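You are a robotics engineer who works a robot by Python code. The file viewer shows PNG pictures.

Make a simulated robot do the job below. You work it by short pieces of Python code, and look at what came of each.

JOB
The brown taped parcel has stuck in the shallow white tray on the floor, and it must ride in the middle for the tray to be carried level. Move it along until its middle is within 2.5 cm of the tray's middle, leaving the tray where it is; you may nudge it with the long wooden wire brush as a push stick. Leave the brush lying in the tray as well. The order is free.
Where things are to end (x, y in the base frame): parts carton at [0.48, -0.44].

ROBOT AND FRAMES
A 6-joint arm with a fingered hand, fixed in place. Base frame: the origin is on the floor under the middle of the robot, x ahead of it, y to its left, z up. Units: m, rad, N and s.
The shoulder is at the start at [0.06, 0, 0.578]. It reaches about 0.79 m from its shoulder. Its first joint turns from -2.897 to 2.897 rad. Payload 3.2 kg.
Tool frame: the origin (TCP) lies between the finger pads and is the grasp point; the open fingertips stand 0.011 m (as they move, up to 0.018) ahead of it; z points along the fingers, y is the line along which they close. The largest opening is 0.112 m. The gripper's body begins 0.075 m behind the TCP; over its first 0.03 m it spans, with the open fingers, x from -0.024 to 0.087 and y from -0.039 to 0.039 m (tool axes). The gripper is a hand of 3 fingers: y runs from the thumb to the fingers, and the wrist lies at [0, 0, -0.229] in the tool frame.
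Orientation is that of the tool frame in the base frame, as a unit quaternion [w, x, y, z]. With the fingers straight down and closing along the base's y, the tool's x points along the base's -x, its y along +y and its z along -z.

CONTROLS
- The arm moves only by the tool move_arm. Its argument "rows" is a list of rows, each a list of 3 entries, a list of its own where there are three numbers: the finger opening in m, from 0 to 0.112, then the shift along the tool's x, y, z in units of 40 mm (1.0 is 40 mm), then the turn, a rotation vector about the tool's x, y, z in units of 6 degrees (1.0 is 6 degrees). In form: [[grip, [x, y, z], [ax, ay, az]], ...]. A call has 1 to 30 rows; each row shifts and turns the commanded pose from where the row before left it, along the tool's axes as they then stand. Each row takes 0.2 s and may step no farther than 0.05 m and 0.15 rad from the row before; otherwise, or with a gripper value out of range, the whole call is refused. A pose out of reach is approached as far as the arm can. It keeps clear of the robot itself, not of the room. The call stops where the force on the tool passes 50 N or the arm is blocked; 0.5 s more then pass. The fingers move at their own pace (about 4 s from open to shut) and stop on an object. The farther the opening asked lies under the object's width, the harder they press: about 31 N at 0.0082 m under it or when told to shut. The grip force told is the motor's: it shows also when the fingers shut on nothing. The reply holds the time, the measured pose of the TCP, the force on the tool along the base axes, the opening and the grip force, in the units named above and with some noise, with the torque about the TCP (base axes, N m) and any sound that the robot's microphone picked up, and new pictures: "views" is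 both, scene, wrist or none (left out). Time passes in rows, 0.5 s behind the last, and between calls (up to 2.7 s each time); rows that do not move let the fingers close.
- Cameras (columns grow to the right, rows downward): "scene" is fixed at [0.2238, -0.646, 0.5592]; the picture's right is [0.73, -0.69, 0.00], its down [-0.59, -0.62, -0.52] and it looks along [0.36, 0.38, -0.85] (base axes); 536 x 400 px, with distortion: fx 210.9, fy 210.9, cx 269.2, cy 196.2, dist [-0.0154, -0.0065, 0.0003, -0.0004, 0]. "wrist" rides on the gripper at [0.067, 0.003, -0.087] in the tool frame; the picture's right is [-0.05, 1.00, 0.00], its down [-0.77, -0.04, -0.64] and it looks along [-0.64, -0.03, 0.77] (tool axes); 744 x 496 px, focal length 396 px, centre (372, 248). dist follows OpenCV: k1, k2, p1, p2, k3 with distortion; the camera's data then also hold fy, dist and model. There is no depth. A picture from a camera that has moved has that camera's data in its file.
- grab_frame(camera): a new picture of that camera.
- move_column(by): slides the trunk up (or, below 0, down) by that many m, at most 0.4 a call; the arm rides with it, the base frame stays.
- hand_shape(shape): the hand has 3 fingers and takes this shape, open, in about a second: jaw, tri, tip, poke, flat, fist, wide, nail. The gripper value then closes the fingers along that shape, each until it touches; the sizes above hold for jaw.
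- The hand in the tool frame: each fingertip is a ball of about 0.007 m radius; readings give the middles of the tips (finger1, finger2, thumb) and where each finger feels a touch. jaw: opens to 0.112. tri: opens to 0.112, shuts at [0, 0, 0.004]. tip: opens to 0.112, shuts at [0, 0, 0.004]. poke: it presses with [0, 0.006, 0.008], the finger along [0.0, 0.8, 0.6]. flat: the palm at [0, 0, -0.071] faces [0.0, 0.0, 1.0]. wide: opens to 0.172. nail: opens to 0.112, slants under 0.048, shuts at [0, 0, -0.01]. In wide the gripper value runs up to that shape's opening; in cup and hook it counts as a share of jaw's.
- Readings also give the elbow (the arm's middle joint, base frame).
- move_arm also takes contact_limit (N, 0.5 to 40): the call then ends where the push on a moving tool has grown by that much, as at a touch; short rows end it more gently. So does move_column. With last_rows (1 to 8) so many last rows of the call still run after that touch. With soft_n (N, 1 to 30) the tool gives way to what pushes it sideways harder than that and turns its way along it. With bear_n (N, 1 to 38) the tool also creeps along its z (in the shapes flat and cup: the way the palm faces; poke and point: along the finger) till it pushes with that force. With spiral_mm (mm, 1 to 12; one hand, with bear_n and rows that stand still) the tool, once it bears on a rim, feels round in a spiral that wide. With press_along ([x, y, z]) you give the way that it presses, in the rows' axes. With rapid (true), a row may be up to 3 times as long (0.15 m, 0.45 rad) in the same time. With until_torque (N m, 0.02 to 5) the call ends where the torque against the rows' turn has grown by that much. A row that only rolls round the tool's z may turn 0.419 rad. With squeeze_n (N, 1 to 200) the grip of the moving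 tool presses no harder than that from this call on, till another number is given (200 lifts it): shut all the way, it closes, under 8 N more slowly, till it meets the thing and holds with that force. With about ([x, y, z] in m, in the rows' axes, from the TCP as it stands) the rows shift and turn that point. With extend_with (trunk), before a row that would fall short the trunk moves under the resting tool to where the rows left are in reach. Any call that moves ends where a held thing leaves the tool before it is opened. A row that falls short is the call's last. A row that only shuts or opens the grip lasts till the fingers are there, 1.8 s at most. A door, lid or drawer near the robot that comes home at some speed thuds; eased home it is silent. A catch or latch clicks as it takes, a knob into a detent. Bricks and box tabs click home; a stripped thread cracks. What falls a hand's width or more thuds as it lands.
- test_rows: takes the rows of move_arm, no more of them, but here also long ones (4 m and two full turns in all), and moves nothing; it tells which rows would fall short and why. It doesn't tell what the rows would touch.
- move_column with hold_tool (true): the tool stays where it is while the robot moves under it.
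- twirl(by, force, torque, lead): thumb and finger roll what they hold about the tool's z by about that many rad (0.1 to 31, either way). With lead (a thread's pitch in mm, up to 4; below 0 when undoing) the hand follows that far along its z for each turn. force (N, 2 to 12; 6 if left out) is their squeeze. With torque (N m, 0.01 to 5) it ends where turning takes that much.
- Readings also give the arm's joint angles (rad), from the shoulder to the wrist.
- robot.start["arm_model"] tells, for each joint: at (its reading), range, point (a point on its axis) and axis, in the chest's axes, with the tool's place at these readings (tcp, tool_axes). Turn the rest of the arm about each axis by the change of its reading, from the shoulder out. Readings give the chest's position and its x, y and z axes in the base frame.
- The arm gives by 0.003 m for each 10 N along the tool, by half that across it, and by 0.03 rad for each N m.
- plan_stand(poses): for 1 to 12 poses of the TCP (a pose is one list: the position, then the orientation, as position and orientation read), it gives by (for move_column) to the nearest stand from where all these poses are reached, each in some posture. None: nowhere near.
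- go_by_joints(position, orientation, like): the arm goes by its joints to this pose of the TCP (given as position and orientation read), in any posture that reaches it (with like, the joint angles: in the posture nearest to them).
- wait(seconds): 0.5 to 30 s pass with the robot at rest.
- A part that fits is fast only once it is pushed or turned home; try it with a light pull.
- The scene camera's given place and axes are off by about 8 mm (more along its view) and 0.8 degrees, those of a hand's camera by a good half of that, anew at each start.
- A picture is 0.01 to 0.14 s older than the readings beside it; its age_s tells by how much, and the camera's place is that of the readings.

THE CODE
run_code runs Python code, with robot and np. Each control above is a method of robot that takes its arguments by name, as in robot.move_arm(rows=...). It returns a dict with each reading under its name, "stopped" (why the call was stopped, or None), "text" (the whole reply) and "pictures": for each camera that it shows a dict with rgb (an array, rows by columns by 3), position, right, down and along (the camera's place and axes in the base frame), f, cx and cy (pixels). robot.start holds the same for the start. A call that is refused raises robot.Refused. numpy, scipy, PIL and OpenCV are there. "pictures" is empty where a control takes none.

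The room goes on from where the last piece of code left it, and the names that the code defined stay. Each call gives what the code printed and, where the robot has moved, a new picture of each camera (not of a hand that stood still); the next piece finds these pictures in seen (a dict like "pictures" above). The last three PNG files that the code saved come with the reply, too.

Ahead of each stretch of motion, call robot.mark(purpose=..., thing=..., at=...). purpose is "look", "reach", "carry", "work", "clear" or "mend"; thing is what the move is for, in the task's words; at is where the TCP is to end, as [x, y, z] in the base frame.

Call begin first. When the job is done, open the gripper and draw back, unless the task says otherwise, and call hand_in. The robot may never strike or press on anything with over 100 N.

Request:
begin()

```text
The code runs in /workdir/runs/start0.
clock: 0.0
position: [0.3827, -0.1653, 0.2932]
orientation: [0.0, 0.0, 1.0, -0.001]
force: [0.6, 0.6, -0.5]
ft_torque: [0.0, -0.03, -0.01]
width: 0.1119
finger_force: 0.0
shape: jaw
fingertips: [[0.0089, 0.0628, 0.0052], [-0.0096, 0.0622, 0.0053], [0.0004, -0.0634, 0.004]]
joint angles: [0.475, 0.817, 0.0, 1.969, -0.105, 0.414, -2.15]
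elbow: [0.2695, -0.1083, 0.7541]
trunk travel left (down, up): [-0.061, 0.529]
chest position: [-0.0009, 0.001, 0.5775]
chest axes: [[1.0, -0.0002, 0.0], [0.0002, 1.0, 0.0], [0.0, 0.0, 1.0]]
at 0 s; pictures: scene, wrist
```

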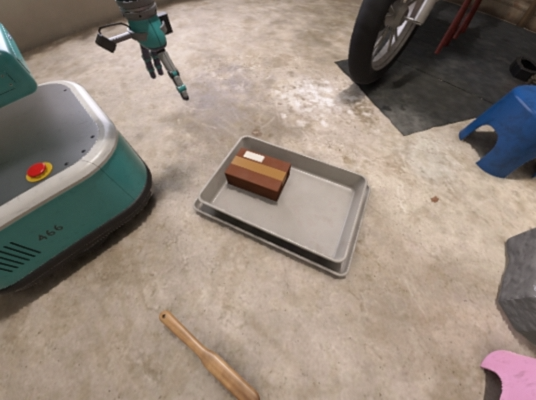

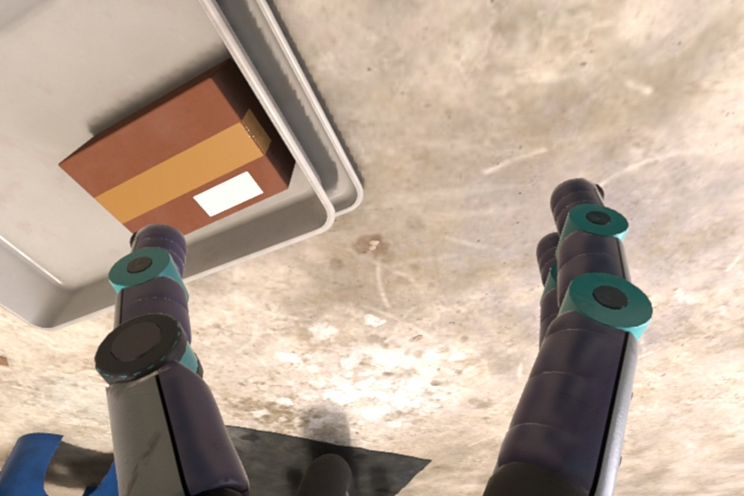

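```python
from PIL import Image
import cv2
s=robot.start
print(s.keys())
print(s['text'])
print(s['arm_model'])
for k,p in s['pictures'].items():
    print(k,{a:b for a,b in p.items() if a!='rgb'})
sc=s['pictures']['scene']; wr=s['pictures']['wrist']
Image.fromarray(sc['rgb']).resize((1608,1200),Image.LANCZOS).save('sc.png')
Image.fromarray(wr['rgb']).resize((1488,992),Image.LANCZOS).save('wr.png')
```

```text
dict_keys(['stopped', 'text', 'clock', 'position', 'orientation', 'force', 'ft_torque', 'width', 'finger_force', 'shape', 'fingertips', 'joint angles', 'elbow', 'trunk travel left (down, up)', 'chest position', 'chest axes', 'pictures', 'arm_model'])
clock: 0.0
position: [0.3827, -0.1653, 0.2932]
orientation: [0.0, 0.0, 1.0, -0.001]
force: [0.6, 0.6, -0.5]
ft_torque: [0.0, -0.03, -0.01]
width: 0.1119
finger_force: 0.0
shape: jaw
fingertips: [[0.0089, 0.0628, 0.0052], [-0.0096, 0.0622, 0.0053], [0.0004, -0.0634, 0.004]]
joint angles: [0.475, 0.817, 0.0, 1.969, -0.105, 0.414, -2.15]
elbow: [0.2695, -0.1083, 0.7541]
trunk travel left (down, up): [-0.061, 0.529]
chest position: [-0.0009, 0.001, 0.5775]
chest axes: [[1.0, -0.0002, 0.0], [0.0002, 1.0, 0.0], [0.0, 0.0, 1.0]]
{'at': [0.47473, 0.81647, 0.0, 1.96838, -0.10455, 0.41277, -2.14937], 'range': [[-2.86234, 2.86234], [-1.46608, 2.05949], [0.0, 0.0], [0.03491, 2.56563], [-2.86234, 2.86234], [-2.86234, 2.86234], [-3.00197, 3.00197]], 'point': [[0.06, 0.0, -0.1522], [0.06, 0.0, 0.0001], [0.1175, -0.0296, 0.0608], [0.2724, -0.1091, 0.1779], [0.3266, -0.137, 0.1114], [0.3818, -0.1654, -0.0551], [0.3818, -0.1654, -0.1251]], 'axis': [[0.0, 0.0, -1.0], [0.4571, 0.8894, 0.0], [0.0, 0.0, 0.0], [0.4571, 0.8894, 0.0], [0.3106, -0.1596, -0.9371], [0.4737, 0.7249, -0.5002], [-0.0002, 0.0, -1.0]], 'slides': [False, False, False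, False, False, False, False], 'tcp': [0.3817, -0.1654, -0.2838], 'tool_axes': [[-1.0, 0.0003, 0.0002], [0.0003, 1.0, 0.0], [-0.0002, 0.0, -1.0]]}
scene {'position': array([ 0.2238, -0.646 ,  0.5592]), 'right': array([ 0.7256, -0.6881,  0.    ]), 'down': array([-0.5858, -0.6178, -0.5246]), 'along': array([ 0.361 ,  0.3806, -0.8514]), 'f': 210.9, 'cx': 269.2, 'cy': 196.2, 'fy': 210.9, 'dist': array([-0.0154, -0.0065,  0.0003, -0.0004,  0.    ]), 'model': 'radial', 'age_s': 0.033}
wrist {'position': array([ 0.3145, -0.1618,  0.3806]), 'right': array([ 4.830e-02,  9.988e-01, -1.000e-04]), 'down': array([ 0.771 , -0.0372,  0.6357]), 'along': array([ 0.635 , -0.0308, -0.772 ]), 'f': 396.4, 'cx': 372.0, 'cy': 248.0, 'age_s': 0.019}
at 0 s; pictures: sc.png, wr.png
```

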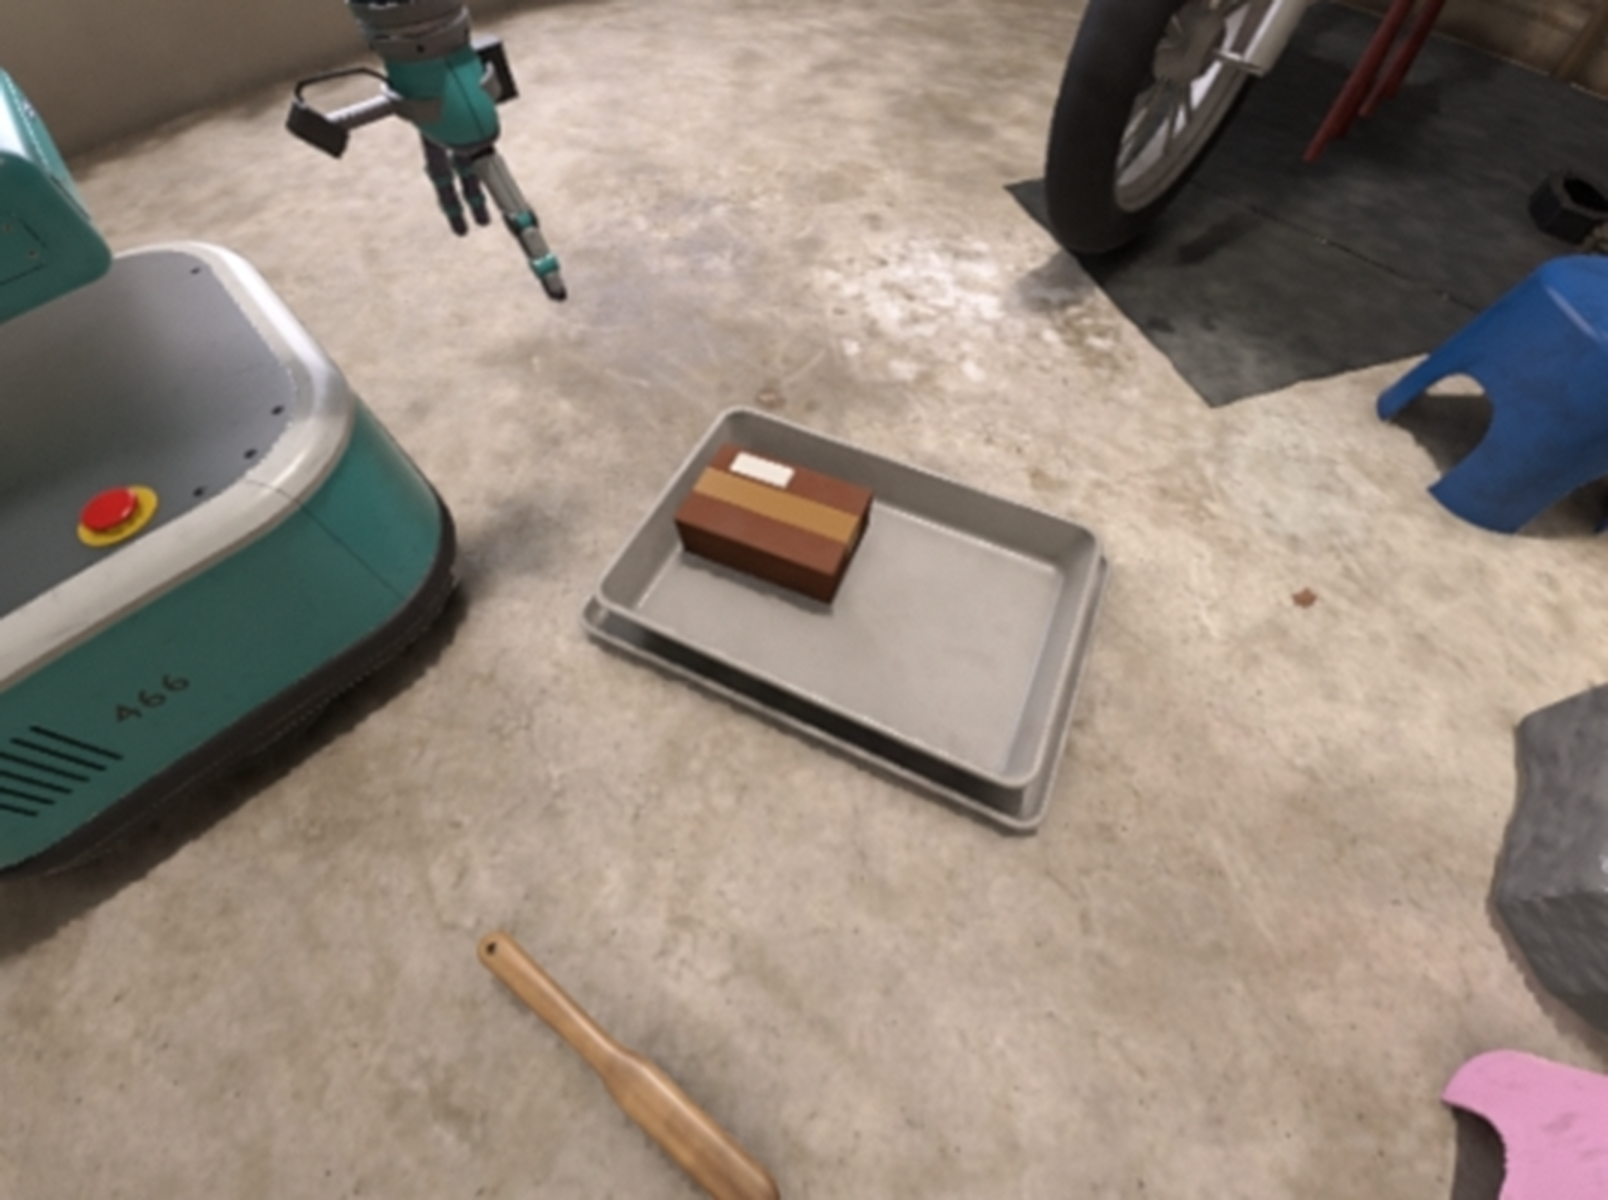

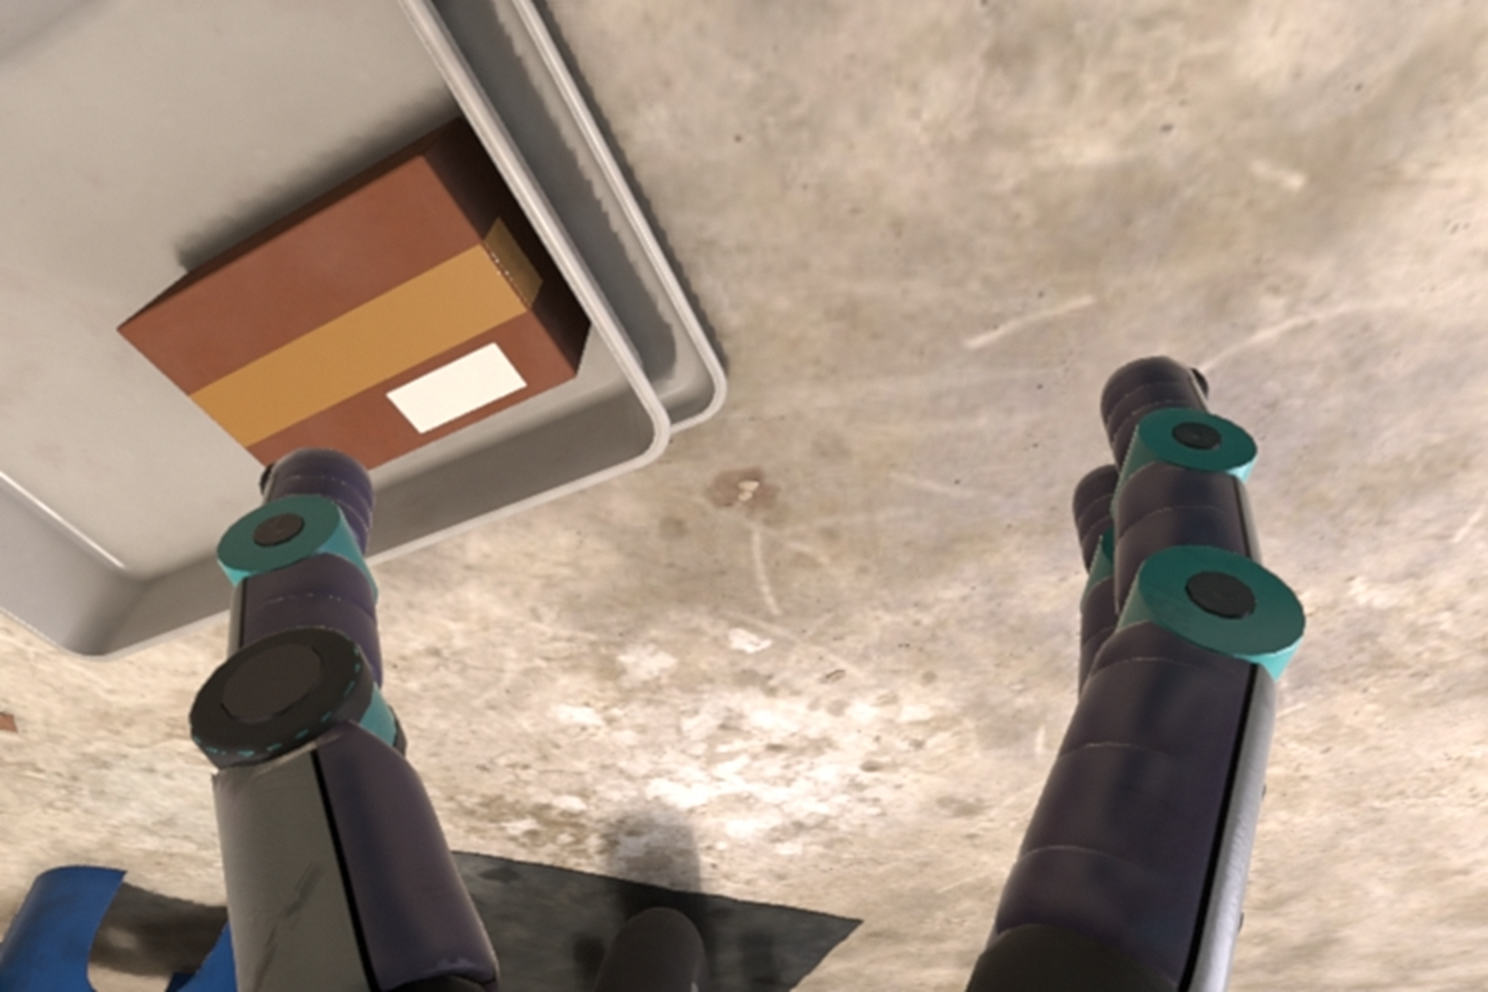

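```python
def avg(cam,n=6):
    ps=[robot.grab_frame(camera=cam)['pictures'][cam] for i in range(n)]
    p=dict(ps[-1]); p['rgb']=np.mean([q['rgb'].astype(float) for q in ps],0).round().astype(np.uint8)
    return p
sc0=avg('scene'); wr0=avg('wrist',3)
def crop(p,box,k,name,grid=10):
    x0,y0,x1,y1=box
    im=cv2.resize(p['rgb'][y0:y1,x0:x1],None,fx=k,fy=k,interpolation=cv2.INTER_CUBIC)
    im=np.ascontiguousarray(im)
    for x in range((x0//grid+1)*grid,x1,grid):
        X=int((x-x0+.5)*k); cv2.line(im,(X,0),(X,8),(255,255,0),1); cv2.putText(im,str(x),(X-12,20),0,0.35,(0,0,255),1)
    for y in range((y0//grid+1)*grid,y1,grid):
        Y=int((y-y0+.5)*k); cv2.line(im,(0,Y),(8,Y),(255,255,0),1); cv2.putText(im,str(y),(10,Y+4),0,0.35,(0,0,255),1)
    Image.fromarray(im).save(name)
crop(sc0,(185,125,380,285),7,'a.png')
crop(sc0,(145,295,280,400),8,'b.png')
print({a:b for a,b in wr0.items() if a!='rgb'})
```

```text
{'position': array([ 0.3145, -0.1618,  0.3806]), 'right': array([ 4.830e-02,  9.988e-01, -1.000e-04]), 'down': array([ 0.771 , -0.0372,  0.6357]), 'along': array([ 0.635 , -0.0308, -0.772 ]), 'f': 396.4, 'cx': 372.0, 'cy': 248.0, 'age_s': 0.019}
at 0 s; pictures: a.png, b.png
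```

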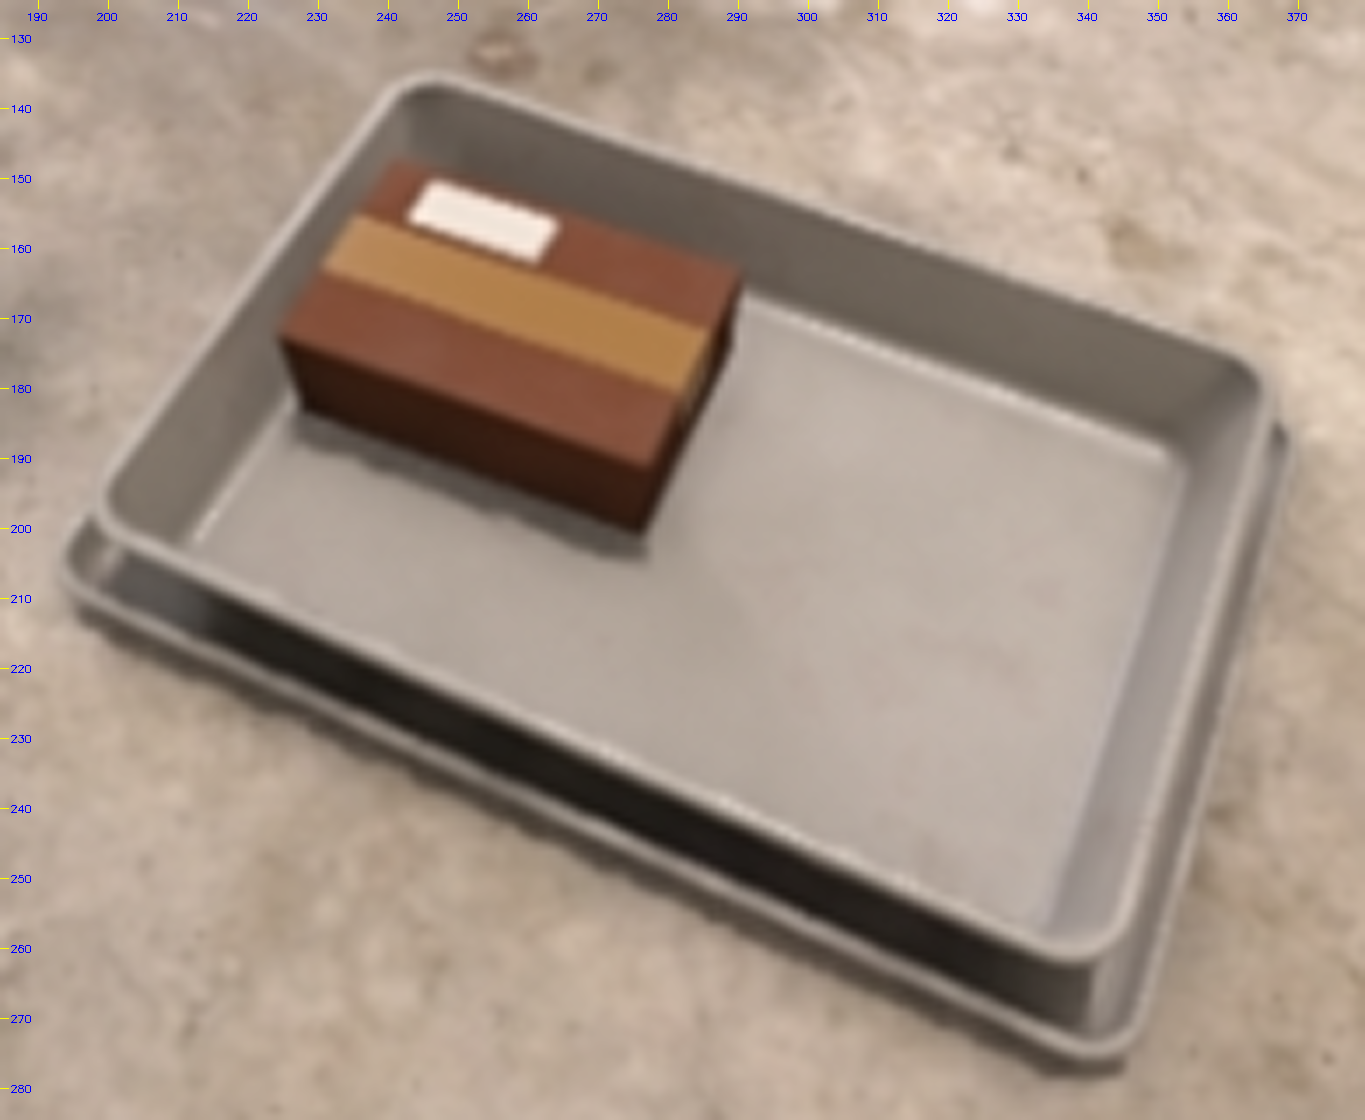

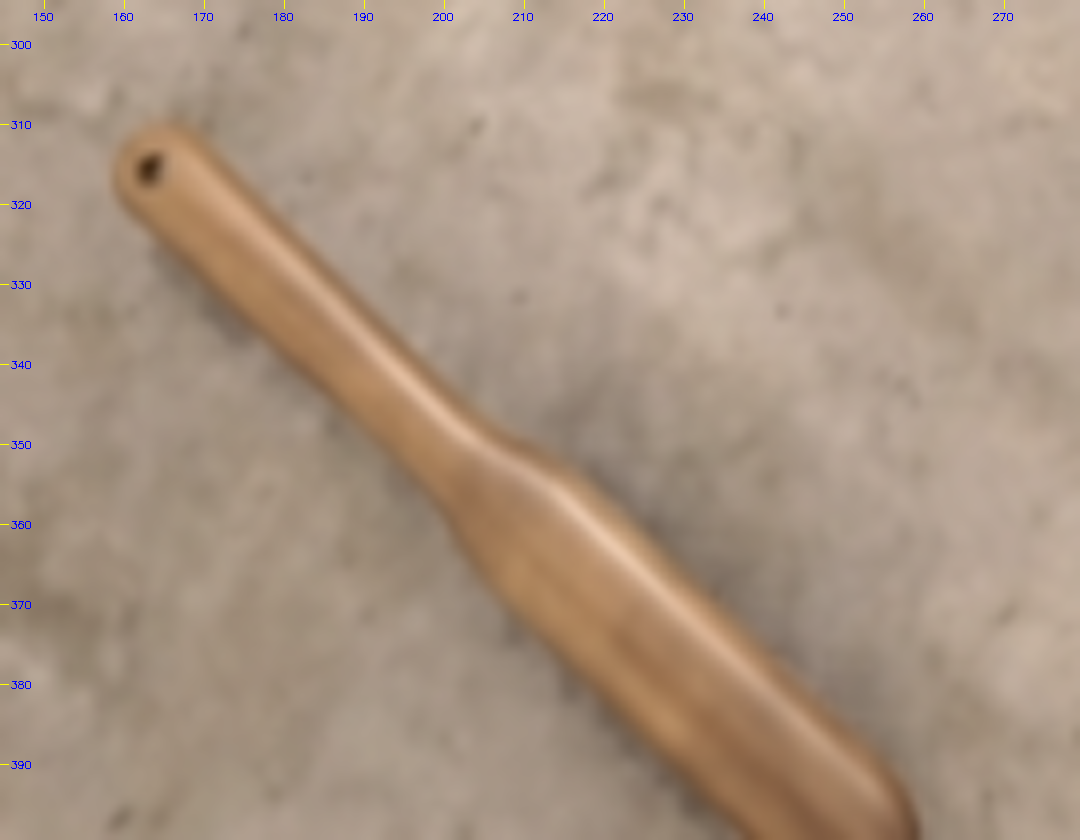

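```python
np.set_printoptions(precision=4,suppress=True)
def ray(p,uv):
    K=np.array([[p['f'],0,p['cx']],[0,p.get('fy',p['f']),p['cy']],[0,0,1]])
    d=np.array(p.get('dist',np.zeros(5)),float)
    x,y=cv2.undistortPoints(np.array([[uv]],float),K,d)[0,0]
    v=x*np.array(p['right'])+y*np.array(p['down'])+np.array(p['along'])
    return np.array(p['position']),v/np.linalg.norm(v)
def onz(p,uv,z):
    o,v=ray(p,uv); return o+v*(z-o[2])/v[2]
def tri(*obs):
    A=np.zeros((3,3));b=np.zeros(3);rs=[ray(p,uv) for p,uv in obs]
    for o,v in rs:
        M=np.eye(3)-np.outer(v,v);A+=M;b+=M@o
    X=np.linalg.solve(A,b)
    return X,max(np.linalg.norm(np.cross(X-o,v)) for o,v in rs)
def proj(p,X):
    X=np.atleast_2d(X)-p['position']; R=np.array([p['right'],p['down'],p['along']])
    K=np.array([[p['f'],0,p['cx']],[0,p.get('fy',p['f']),p['cy']],[0,0,1]])
    return cv2.projectPoints((X@R.T).astype(float),np.zeros(3),np.zeros(3),K,np.array(p.get('dist',np.zeros(5)),float))[0][:,0]
A=lambda x,y:(185+x/7-.5,125+y/7-.5)
B=lambda x,y:(145+x/8-.5,295+y/8-.5)
W=lambda x,y:(x/2-.5,y/2-.5)
pairs={'p_near_left':(A(278,334),W(424,153)),'p_near_right':(A(648,467),W(117,328)),'p_far_left':(A(392,156),W(576,375)),
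'lab1':(A(432,178),W(527,385)),'lab2':(A(406,218),W(495,342)),'lab3':(A(539,264),W(386,394)),'lab4':(A(561,221),W(420,434)),
'tape1':(A(320,267),W(481,244)),'tape2':(A(355,214),W(528,309)),'tape3':(A(680,394),W(189,396)),'tape4':(A(708,333),W(246,447)),
'p_bot_nr':(A(643,537),W(187,274)),
'spot':(A(497,55),W(745,489)),'spot2':((434.5,199),W(0,722)),'traycorner':(A(415,78),W(660,450)),'traycorner2':(A(1258,367),W(85,657)),'inner':(A(1165,457),W(124,568))}
for k,(a,b) in pairs.items(): print(k,*tri((sc0,a),(wr0,b)))
for z in (0,0.02,0.04):
    print(z,[onz(sc0,B(*q),z) for q in [(128,143),(150,168),(470,470),(830,810),(900,880)]])
```

```text
p_near_left [ 0.3926 -0.2823  0.0781] 0.0028812739773584096
p_near_right [ 0.4569 -0.4333  0.0771] 0.0019666911524272284
p_far_left [ 0.4851 -0.2425  0.0852] 0.0010919130464762676
lab1 [ 0.4893 -0.2646  0.085 ] 0.0009390491925637363
lab2 [ 0.4678 -0.2736  0.0838] 0.001834240319231367
lab3 [ 0.4934 -0.3297  0.08  ] 0.0013332202207110354
lab4 [ 0.5145 -0.3202  0.0824] 0.0007058999846789227
tape1 [ 0.4255 -0.2689  0.0825] 0.0027933342979382593
tape2 [ 0.4536 -0.2566  0.0836] 0.0020051639091021767
tape3 [ 0.49   -0.418   0.0789] 0.0020587002397601047
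tape4 [ 0.5189 -0.4047  0.0798] 0.0012795493629767813
p_bot_nr [ 0.4567 -0.4331  0.0231] 0.002066368471274688
spot [ 0.6005 -0.1756  0.027 ] 0.0008720988394025842
spot2 [ 0.804  -0.7548  0.0229] 0.0003897074291061616
traycorner [ 0.5249 -0.2112  0.0855] 0.0019648711851986047
traycorner2 [ 0.6678 -0.5707  0.0784] 0.0006057464952667986
inner [ 0.6418 -0.5625  0.03  ] 0.0004964075728471178
0 [array([ 0.0562, -0.4528,  0.    ]), array([ 0.0577, -0.463 ,  0.    ]), array([ 0.0847, -0.5865,  0.    ]), array([ 0.1095, -0.7061,  0.    ]), array([ 0.1133, -0.7281,  0.    ])]
0.02 [array([ 0.0622, -0.4597,  0.02  ]), array([ 0.0636, -0.4696,  0.02  ]), array([ 0.0897, -0.5887,  0.02  ]), array([ 0.1136, -0.704 ,  0.02  ]), array([ 0.1172, -0.7251,  0.02  ])]
0.04 [array([ 0.0682, -0.4666,  0.04  ]), array([ 0.0696, -0.4761,  0.04  ]), array([ 0.0946, -0.5908,  0.04  ]), array([ 0.1177, -0.7018,  0.04  ]), array([ 0.1212, -0.7222,  0.04  ])]
at 0 s; pictures: none, as the robot has not moved
```

```python
def ortho(p,z,x0,x1,y0,y1,res=0.001):
    xs=np.arange(x0,x1,res); ys=np.arange(y1,y0,-res)
    X,Y=np.meshgrid(xs,ys); P=np.stack([X,Y,np.full_like(X,z)],-1).reshape(-1,3)-p['position']
    R=np.array([p['right'],p['down'],p['along']]); C=P@R.T
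    x=C[:,0]/C[:,2]; y=C[:,1]/C[:,2]; k1,k2,p1,p2,k3=p.get('dist',np.zeros(5)); r2=x*x+y*y
    g=1+k1*r2+k2*r2*r2
    u=p['f']*(x*g+2*p1*x*y+p2*(r2+2*x*x))+p['cx']; v=p['f']*(y*g+p1*(r2+2*y*y)+2*p2*x*y)+p['cy']
    u[C[:,2]<=0.01]=-10
    return cv2.remap(p['rgb'],u.reshape(X.shape).astype('f4'),v.reshape(X.shape).astype('f4'),cv2.INTER_CUBIC)
o1=ortho(sc0,0,0.3,1.3,-0.8,0.4,0.0015); o2=ortho(wr0,0,0.3,1.3,-0.8,0.4,0.0015)
Image.fromarray(np.hstack([o1,o2])).save('a.png')
crop(sc0,(90,0,210,110),9,'b.png')
```

```text
at 0 s; pictures: a.png, b.png
```

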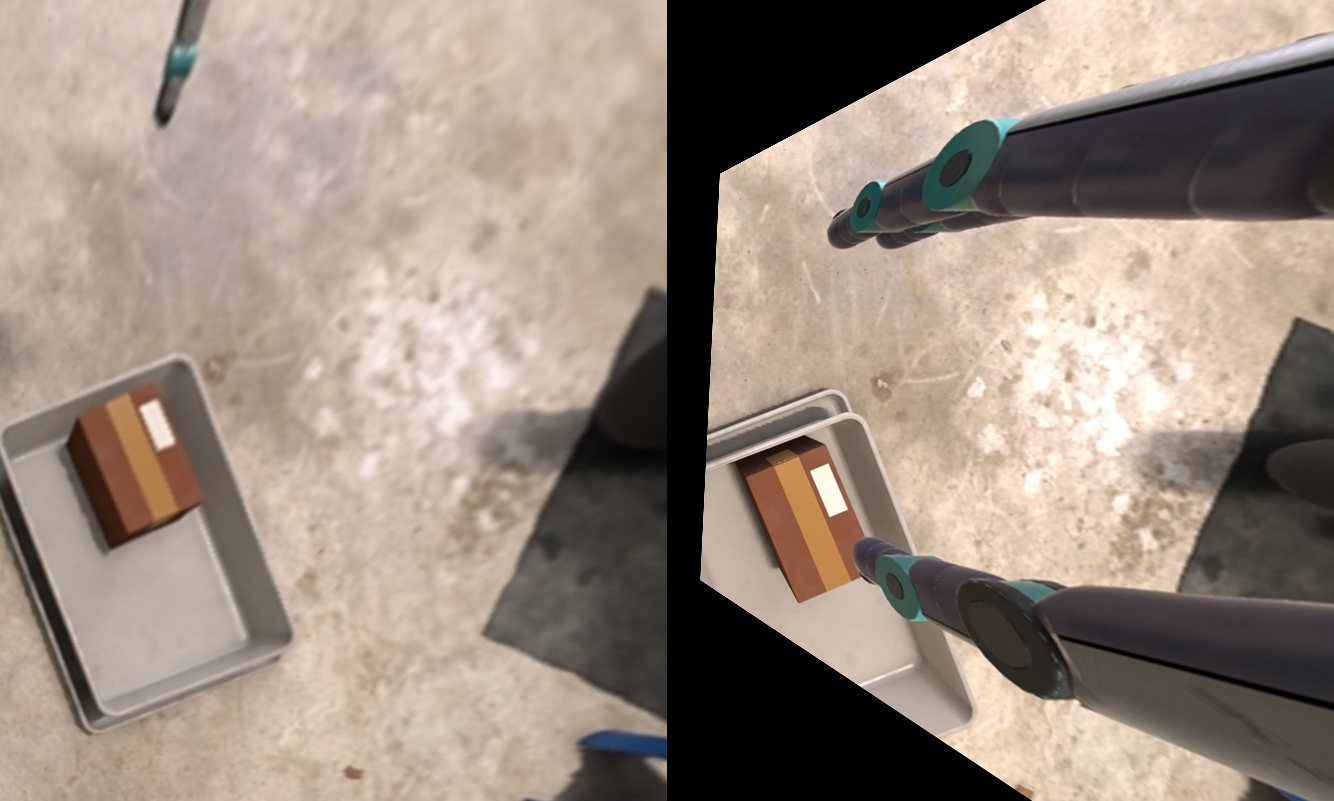

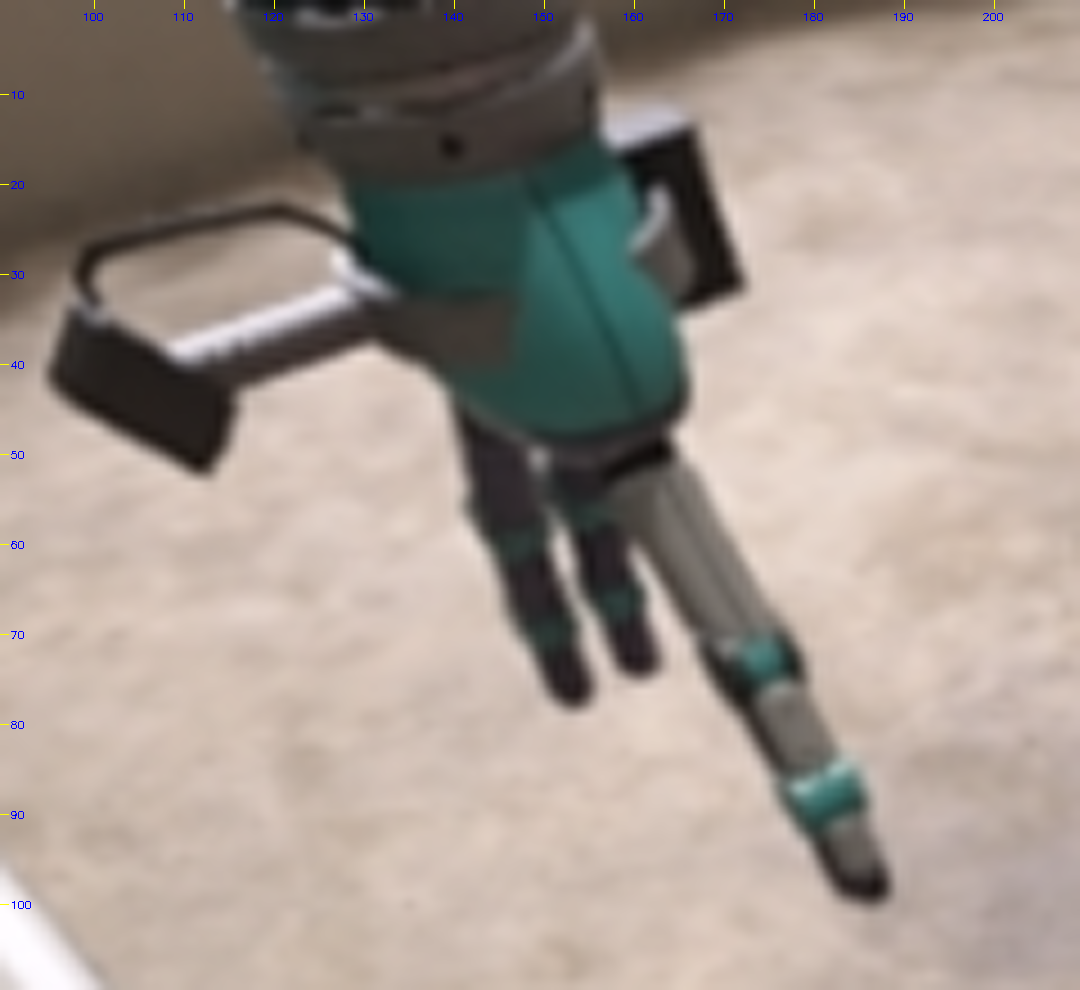

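```python
from scipy.spatial.transform import Rotation as Ro
from scipy.optimize import least_squares
def Rq(q): return Ro.from_quat([q[1],q[2],q[3],q[0]]).as_matrix()
def hp(im,s1=1.2,s2=12):
    g=cv2.cvtColor(im,cv2.COLOR_RGB2GRAY).astype('f4'); return cv2.GaussianBlur(g,(0,0),s1)-cv2.GaussianBlur(g,(0,0),s2)
def floor_matches(pa,pb,box,res=0.0015,h=28,sr=32,step=30,thr=0.6,ok=lambda X:True):
    x0,x1,y0,y1=box
    oa=ortho(pa,0,*box,res); ob=ortho(pb,0,*box,res); ga=hp(oa,1); gb=hp(ob,2); out=[]
    for j in range(h,oa.shape[0]-h,step):
        for i in range(h,oa.shape[1]-h,step):
            if ob[j-h:j+h,i-h:i+h].mean(2).min()<95: continue
            Xb=np.array([x0+i*res,y1-j*res,0])
            if not ok(Xb): continue
            if j-h-sr<0 or i-h-sr<0 or j+h+sr>oa.shape[0] or i+h+sr>oa.shape[1]: continue
            m=cv2.matchTemplate(ga[j-h-sr:j+h+sr,i-h-sr:i+h+sr],gb[j-h:j+h,i-h:i+h],cv2.TM_CCOEFF_NORMED)
            _,mx,_,(a,b)=cv2.minMaxLoc(m)
            if mx<thr: continue
            Xa=Xb+np.array([(a-sr)*res,-(b-sr)*res,0])
            out.append((proj(pa,Xa)[0],proj(pb,Xb)[0],Xb,Xa-Xb,mx))
    return out
fm=floor_matches(sc0,wr0,(0.2,1.3,-0.8,0.4),ok=lambda X: X[1]>-0.13 or X[0]>0.75)
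print(len(fm))
for m in fm[::4]: print(m[2],m[3],round(m[4],2))
R0=Rq(s['orientation']); tips=np.array(s['position'])+np.array(s['fingertips'])@R0.T
print(proj(sc0,tips),proj(wr0,tips))
```

```text
102
[0.827 0.268 0.   ] [0.015 0.009 0.   ] 0.61
[0.467 0.043 0.   ] [-0.0045  0.03    0.    ] 0.94
[ 0.827 -0.002  0.   ] [0.012  0.0375 0.    ] 0.93
[ 1.007 -0.002  0.   ] [0.021  0.0435 0.    ] 0.97
[ 1.187 -0.002  0.   ] [0.0315 0.0465 0.    ] 0.9
[ 0.602 -0.047  0.   ] [0.     0.0285 0.    ] 0.93
[ 0.782 -0.047  0.   ] [0.0075 0.0345 0.    ] 0.95
[ 0.962 -0.047  0.   ] [0.0165 0.039  0.    ] 0.96
[ 1.142 -0.047  0.   ] [0.027  0.0435 0.    ] 0.91
[ 0.557 -0.092  0.   ] [-0.0015  0.027   0.    ] 0.97
[ 0.737 -0.092  0.   ] [0.006  0.0315 0.    ] 0.96
[ 0.917 -0.092  0.   ] [0.0135 0.036  0.    ] 0.95
[ 1.097 -0.092  0.   ] [0.0225 0.039  0.    ] 0.9
[ 0.872 -0.137  0.   ] [0.0105 0.033  0.    ] 0.97
[ 1.052 -0.137  0.   ] [0.018 0.036 0.   ] 0.95
[ 0.827 -0.182  0.   ] [0.0075 0.03   0.    ] 0.97
[ 1.007 -0.182  0.   ] [0.015  0.0345 0.    ] 0.95
[ 0.827 -0.227  0.   ] [0.006  0.0285 0.    ] 0.98
[ 1.007 -0.227  0.   ] [0.0135 0.0315 0.    ] 0.91
[ 0.827 -0.272  0.   ] [0.006 0.027 0.   ] 0.98
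[ 1.007 -0.272  0.   ] [0.012 0.03  0.   ] 0.92
[ 0.872 -0.317  0.   ] [0.006 0.027 0.   ] 0.96
[ 1.052 -0.317  0.   ] [0.012  0.0285 0.    ] 0.95
[ 0.917 -0.362  0.   ] [0.006 0.027 0.   ] 0.95
[ 0.782 -0.407  0.   ] [0.0015 0.024  0.    ] 0.61
[ 0.962 -0.407  0.   ] [0.0075 0.027  0.    ] 0.96
[[156.8494  77.0936]
 [164.059   74.2452]
 [188.2711  97.9619]] [[601.1442 191.0536]
 [579.3674 243.985 ]
 [154.0604 236.8204]]
at 0 s; pictures: none, as the robot has not moved
```

```python
def corr(p,c):
    q=dict(p); R=np.array([p['right'],p['down'],p['along']]).T
    q['position']=np.array(p['position'])+R@c[:3]
    R2=R@Ro.from_rotvec(c[3:6]).as_matrix(); q['right'],q['down'],q['along']=R2.T
    return q
fmg=[m for m in fm if m[4]>0.85]
tip_sc=np.array([[152.8,75.9],[160.2,72.6],[185.0,97.2]])
tip_wr=np.array([[578,203],[559,254],[160,250]])
prs={k:v for k,v in pairs.items() if k[:3] in('p_n','p_f','lab','tap','p_b')}
def res(x,usew=0):
    a=corr(sc0,x[:6]); b=corr(wr0,x[6:12]); r=[]
    for m in fmg[::2]: r+=list((proj(a,onz(b,m[1],0))[0]-m[0])/0.6)
    for k,(u,v) in prs.items():
        X,_=tri((a,u),(b,v)); r+=list((proj(a,X)[0]-u)/0.4)
    r+=list((proj(a,tips)-tip_sc).ravel()/0.8)
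    if usew: r+=list((proj(b,tips)-tip_wr).ravel()/5)
    r+=list(x[:6]/[.006,.006,.012,.01,.01,.01])+list(x[6:12]/[.0035,.0035,.007,.006,.006,.006])
    return np.array(r)
for uw in (1,0):
    f=least_squares(res,np.zeros(12),args=(uw,),x_scale=0.01); print(f.x,f.cost)
    cS,cW=f.x[:6],f.x[6:]
    a=corr(sc0,cS); b=corr(wr0,cW)
    print(proj(a,tips)-tip_sc,proj(b,tips)-tip_wr)
    for k,(u,v) in pairs.items(): print(k,*tri((a,u),(b,v)))
    for z in (0,0.02,0.04):
        print(z,[onz(a,B(*q),z) for q in [(128,143),(150,168),(470,470),(830,810),(900,880)]])
```

```text
[ 0.0041 -0.0027 -0.0075 -0.0185  0.0063  0.0081  0.0013 -0.0029 -0.0076
 -0.0015  0.0083  0.0056] 8.148638773622428
[[ 0.242  -0.4042]
 [ 0.0098 -0.0516]
 [-0.2738 -0.6232]] [[-0.9777  0.2303]
 [-0.2232 -2.3819]
 [-1.0586 -2.5711]]
p_near_left [ 0.394  -0.2846  0.0642] 0.00015953396955264618
p_near_right [ 0.4594 -0.4411  0.0653] 1.8794453102005433e-05
p_far_left [ 0.4924 -0.2433  0.0681] 0.0002626719635599753
lab1 [ 0.4963 -0.2667  0.0687] 0.00038312211517429025
lab2 [ 0.4733 -0.276   0.0681] 0.00010926252513254185
lab3 [ 0.499  -0.3346  0.0656] 3.715642872315801e-05
lab4 [ 0.5214 -0.3248  0.0675] 0.0002987738184067308
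tape1 [ 0.4289 -0.2709  0.0675] 0.0002993070542068606
tape2 [ 0.4587 -0.2581  0.0676] 1.8057830415156998e-05
tape3 [ 0.494  -0.4257  0.0665] 0.000514960998973237
tape4 [ 0.5244 -0.4123  0.0668] 0.00013863860628964583
p_bot_nr [ 0.4595 -0.4409  0.0079] 0.0002244783434653203
spot [ 0.6177 -0.1711  0.0008] 0.00012510659110565102
spot2 [ 0.8212 -0.7771  0.0045] 0.00011117746375592924
traycorner [ 0.5357 -0.2101  0.0664] 0.0016419595856327653
traycorner2 [ 0.6779 -0.5841  0.0652] 0.0006182960365036651
inner [ 0.6517 -0.5759  0.0139] 0.0006528774240469102
0 [array([ 0.0511, -0.4606,  0.    ]), array([ 0.0525, -0.4709,  0.    ]), array([ 0.0782, -0.5962,  0.    ]), array([ 0.1018, -0.7181,  0.    ]), array([ 0.1054, -0.7405,  0.    ])]
0.02 [array([ 0.0573, -0.4673,  0.02  ]), array([ 0.0586, -0.4773,  0.02  ]), array([ 0.0834, -0.5981,  0.02  ]), array([ 0.1062, -0.7157,  0.02  ]), array([ 0.1096, -0.7373,  0.02  ])]
0.04 [array([ 0.0634, -0.474 ,  0.04  ]), array([ 0.0647, -0.4836,  0.04  ]), array([ 0.0886, -0.6   ,  0.04  ]), array([ 0.1106, -0.7133,  0.04  ]), array([ 0.1139, -0.7341,  0.04  ])]
[ 0.004  -0.0034 -0.0051 -0.0169  0.0054  0.0078  0.0031 -0.0016 -0.0076
 -0.0003  0.0093  0.0058] 7.227483197799462
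[[ 0.1312 -0.1777]
 [-0.0716  0.169 ]
 [-0.3453 -0.3574]] [[-7.7378 -3.6992]
 [-6.3484 -5.9272]
 [-7.4645 -6.1865]]
p_near_left [ 0.395  -0.2828  0.064 ] 0.00018206551623149782
p_near_right [ 0.4603 -0.4392  0.0653] 5.5035905571221564e-05
p_far_left [ 0.4935 -0.2414  0.0678] 0.000151635035188428
lab1 [ 0.4973 -0.2647  0.0685] 0.0002678851780883957
lab2 [ 0.4743 -0.2741  0.068 ] 0.0002010685897404205
lab3 [ 0.5    -0.3327  0.0655] 7.501962819447061e-05
lab4 [ 0.5223 -0.3228  0.0674] 0.00016591654617754506
tape1 [ 0.4299 -0.269   0.0673] 0.0003347251052916932
tape2 [ 0.4597 -0.2562  0.0674] 9.225438287234064e-05
tape3 [ 0.4949 -0.4237  0.0665] 0.0006232837245559565
tape4 [ 0.5253 -0.4103  0.0668] 0.00027085921049773993
p_bot_nr [ 0.4604 -0.4389  0.008 ] 0.00021578501152576702
spot [ 0.6188 -0.1688  0.0007] 0.00020799506892933779
spot2 [ 0.8215 -0.774   0.0045] 0.0002022211852603471
traycorner [ 0.5368 -0.208   0.0662] 0.00178650113741443
traycorner2 [ 0.6785 -0.5817  0.0652] 0.00044272402916362304
inner [ 0.6523 -0.5734  0.014 ] 0.0005460036501925789
0 [array([ 0.053 , -0.4589,  0.    ]), array([ 0.0544, -0.4692,  0.    ]), array([ 0.0801, -0.5941,  0.    ]), array([ 0.1039, -0.7156, -0.    ]), array([ 0.1074, -0.7379,  0.    ])]
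0.02 [array([ 0.0591, -0.4656,  0.02  ]), array([ 0.0605, -0.4756,  0.02  ]), array([ 0.0853, -0.5961,  0.02  ]), array([ 0.1082, -0.7133,  0.02  ]), array([ 0.1116, -0.7348,  0.02  ])]
0.04 [array([ 0.0653, -0.4723,  0.04  ]), array([ 0.0666, -0.4819,  0.04  ]), array([ 0.0905, -0.598 ,  0.04  ]), array([ 0.1126, -0.7109,  0.04  ]), array([ 0.1159, -0.7316,  0.04  ])]
at 0 s; pictures: none, as the robot has not moved
```

```python
f=least_squares(res,np.zeros(12),args=(1,),x_scale=0.01); cS,cW=f.x[:6],f.x[6:]
S0=corr(sc0,cS); W0=corr(wr0,cW)
def og(p,z,box,res=0.0005,step=0.05):
    x0,x1,y0,y1=box
    im=np.ascontiguousarray(ortho(p,z,*box,res))
    for x in np.arange(np.ceil(x0/step)*step,x1,step):
        for y in np.arange(np.ceil(y0/step)*step,y1,step):
            cv2.drawMarker(im,(int(round((x-x0)/res)),int(round((y1-y)/res))),(0,0,255),cv2.MARKER_CROSS,7)
            cv2.putText(im,'%.2f'%y,(0,int((y1-y)/res)),0,0.4,(0,0,255))
        cv2.putText(im,'%.2f'%x,(int((x-x0)/res)-14,12),0,0.4,(0,0,255))
    return im
box=(0.22,0.74,-0.74,-0.16)
Image.fromarray(og(S0,0.066,box)).save('a.png')
Image.fromarray(og(W0,0.066,box)).save('b.png')
Image.fromarray(og(S0,0.01,box)).save('c.png')
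```

```text
at 0 s; pictures: a.png, b.png, c.png
```

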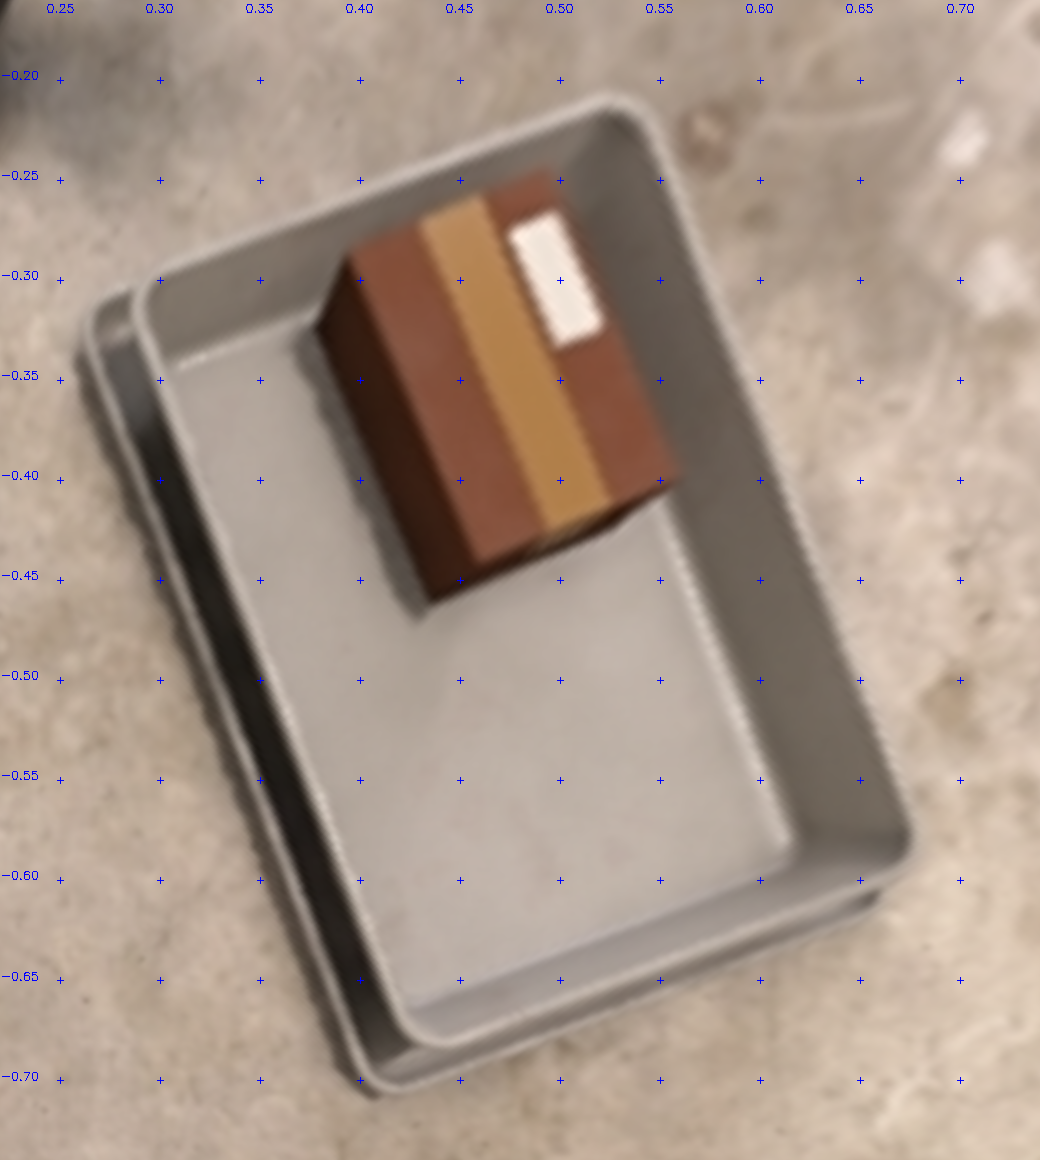

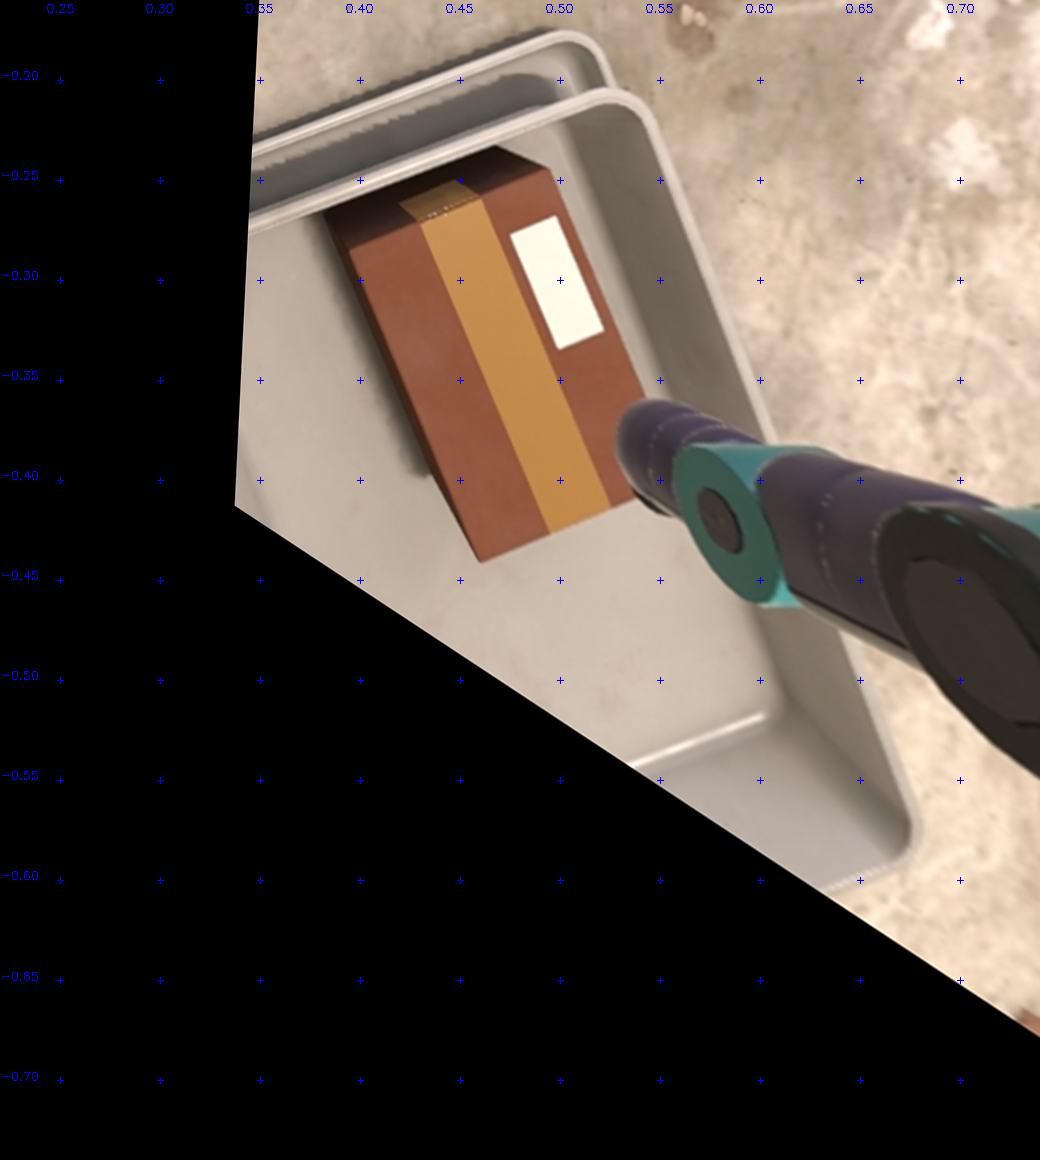

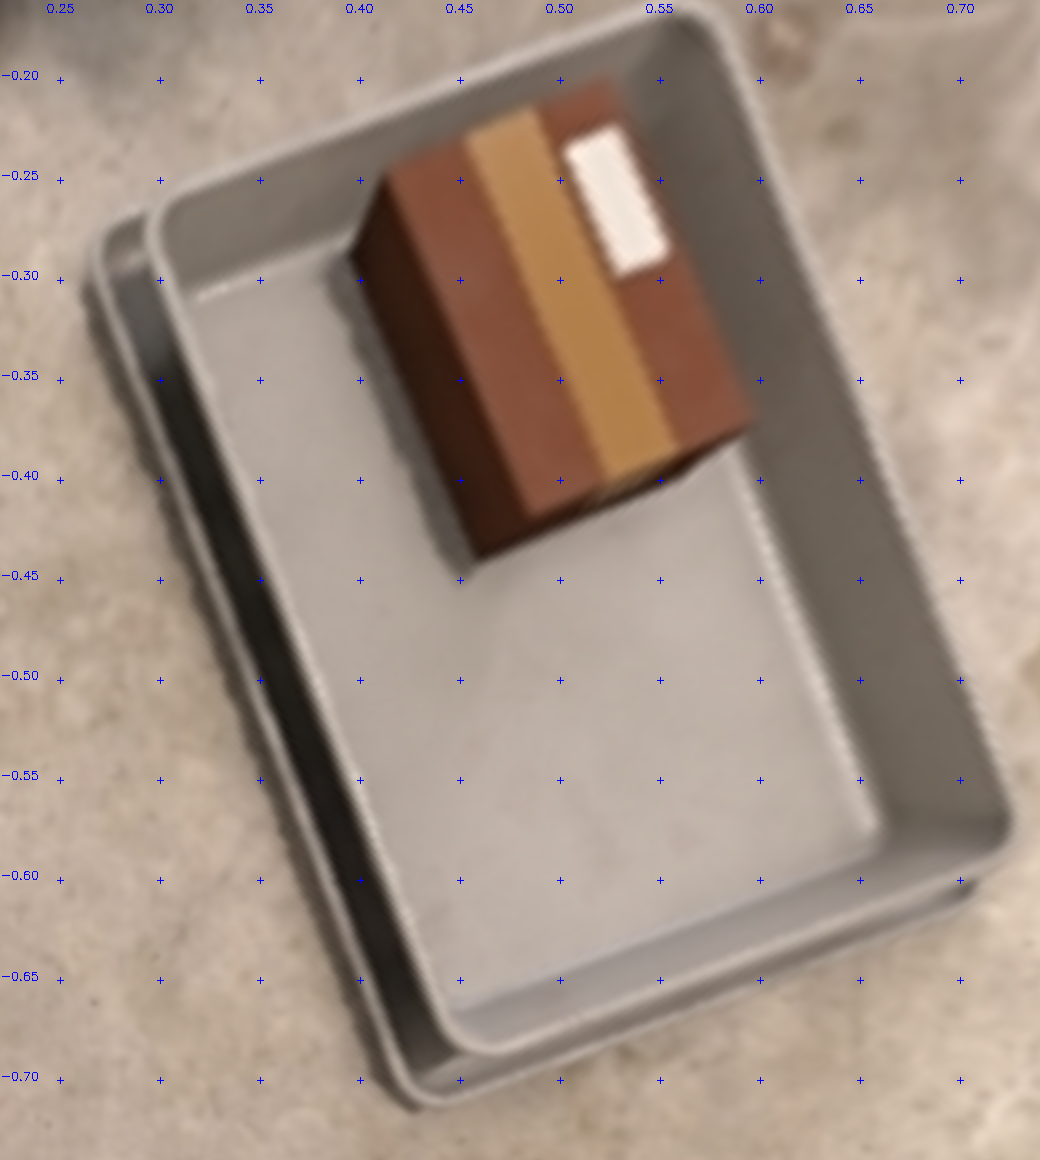

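```python
for uv in [(0,292),(60,259),(120,222),(146,200),(152,180),(146,163)]: print('base low',onz(S0,uv,0.03))
for z in (0.2,0.25,0.3): print(z,[onz(S0,uv,z)[:2] for uv in [(0,229),(100,168),(117,135),(80,85)]])
def quat(R):
    q=Ro.from_matrix(R).as_quat(); return [float(q[3]),float(q[0]),float(q[1]),float(q[2])]
def Rtool(d,lean):
    # d: horizontal direction handle->head ; lean (deg): fingers tilt from straight down toward d ; camera on the handle's side
    d=np.array([d[0],d[1],0.]); d/=np.linalg.norm(d); a=np.radians(lean); dn=np.array([0,0,-1.])
    z=np.cos(a)*dn+np.sin(a)*d; x=-np.cos(a)*d+np.sin(a)*dn
    return np.array([x,np.cross(z,x),z]).T
db=np.array([0.2,-0.98])
for y in (-0.53,-0.55,-0.57):
    for lean in (10,15,20,25,30):
        p=[0.058+(-y-0.467)*0.2,y,0.018]
        try: r=robot.plan_stand(poses=[p+quat(Rtool(db,lean))]); print(y,lean,r['text'][:150].replace('\n',' | '))
        except robot.Refused as e: print(y,lean,e)
```

```text
base low [-0.214  -0.1611  0.03  ]
base low [-0.069 -0.184  0.03 ]
base low [ 0.0908 -0.1941  0.03  ]
base low [ 0.1774 -0.1801  0.03  ]
base low [ 0.2253 -0.1269  0.03  ]
base low [ 0.2443 -0.0507  0.03  ]
0.2 [array([-0.0485, -0.1856]), array([ 0.1571, -0.1808]), array([ 0.2287, -0.1069]), array([0.2365, 0.1883])]
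0.25 [array([-0.0112, -0.2489]), array([ 0.1664, -0.2447]), array([ 0.2282, -0.1809]), array([0.235 , 0.0741])]
0.3 [array([ 0.0262, -0.3121]), array([ 0.1758, -0.3086]), array([ 0.2278, -0.2549]), array([ 0.2335, -0.0401])]
-0.53 10 by: None
-0.53 15 by: None
-0.53 20 by: None
-0.53 25 by: None
-0.53 30 by: None
-0.55 10 by: None
-0.55 15 by: None
-0.55 20 by: None
-0.55 25 by: None
-0.55 30 by: None
-0.57 10 by: None
-0.57 15 by: None
-0.57 20 by: None
-0.57 25 by: None
-0.57 30 by: None
at 0 s; pictures: scene, wrist
```

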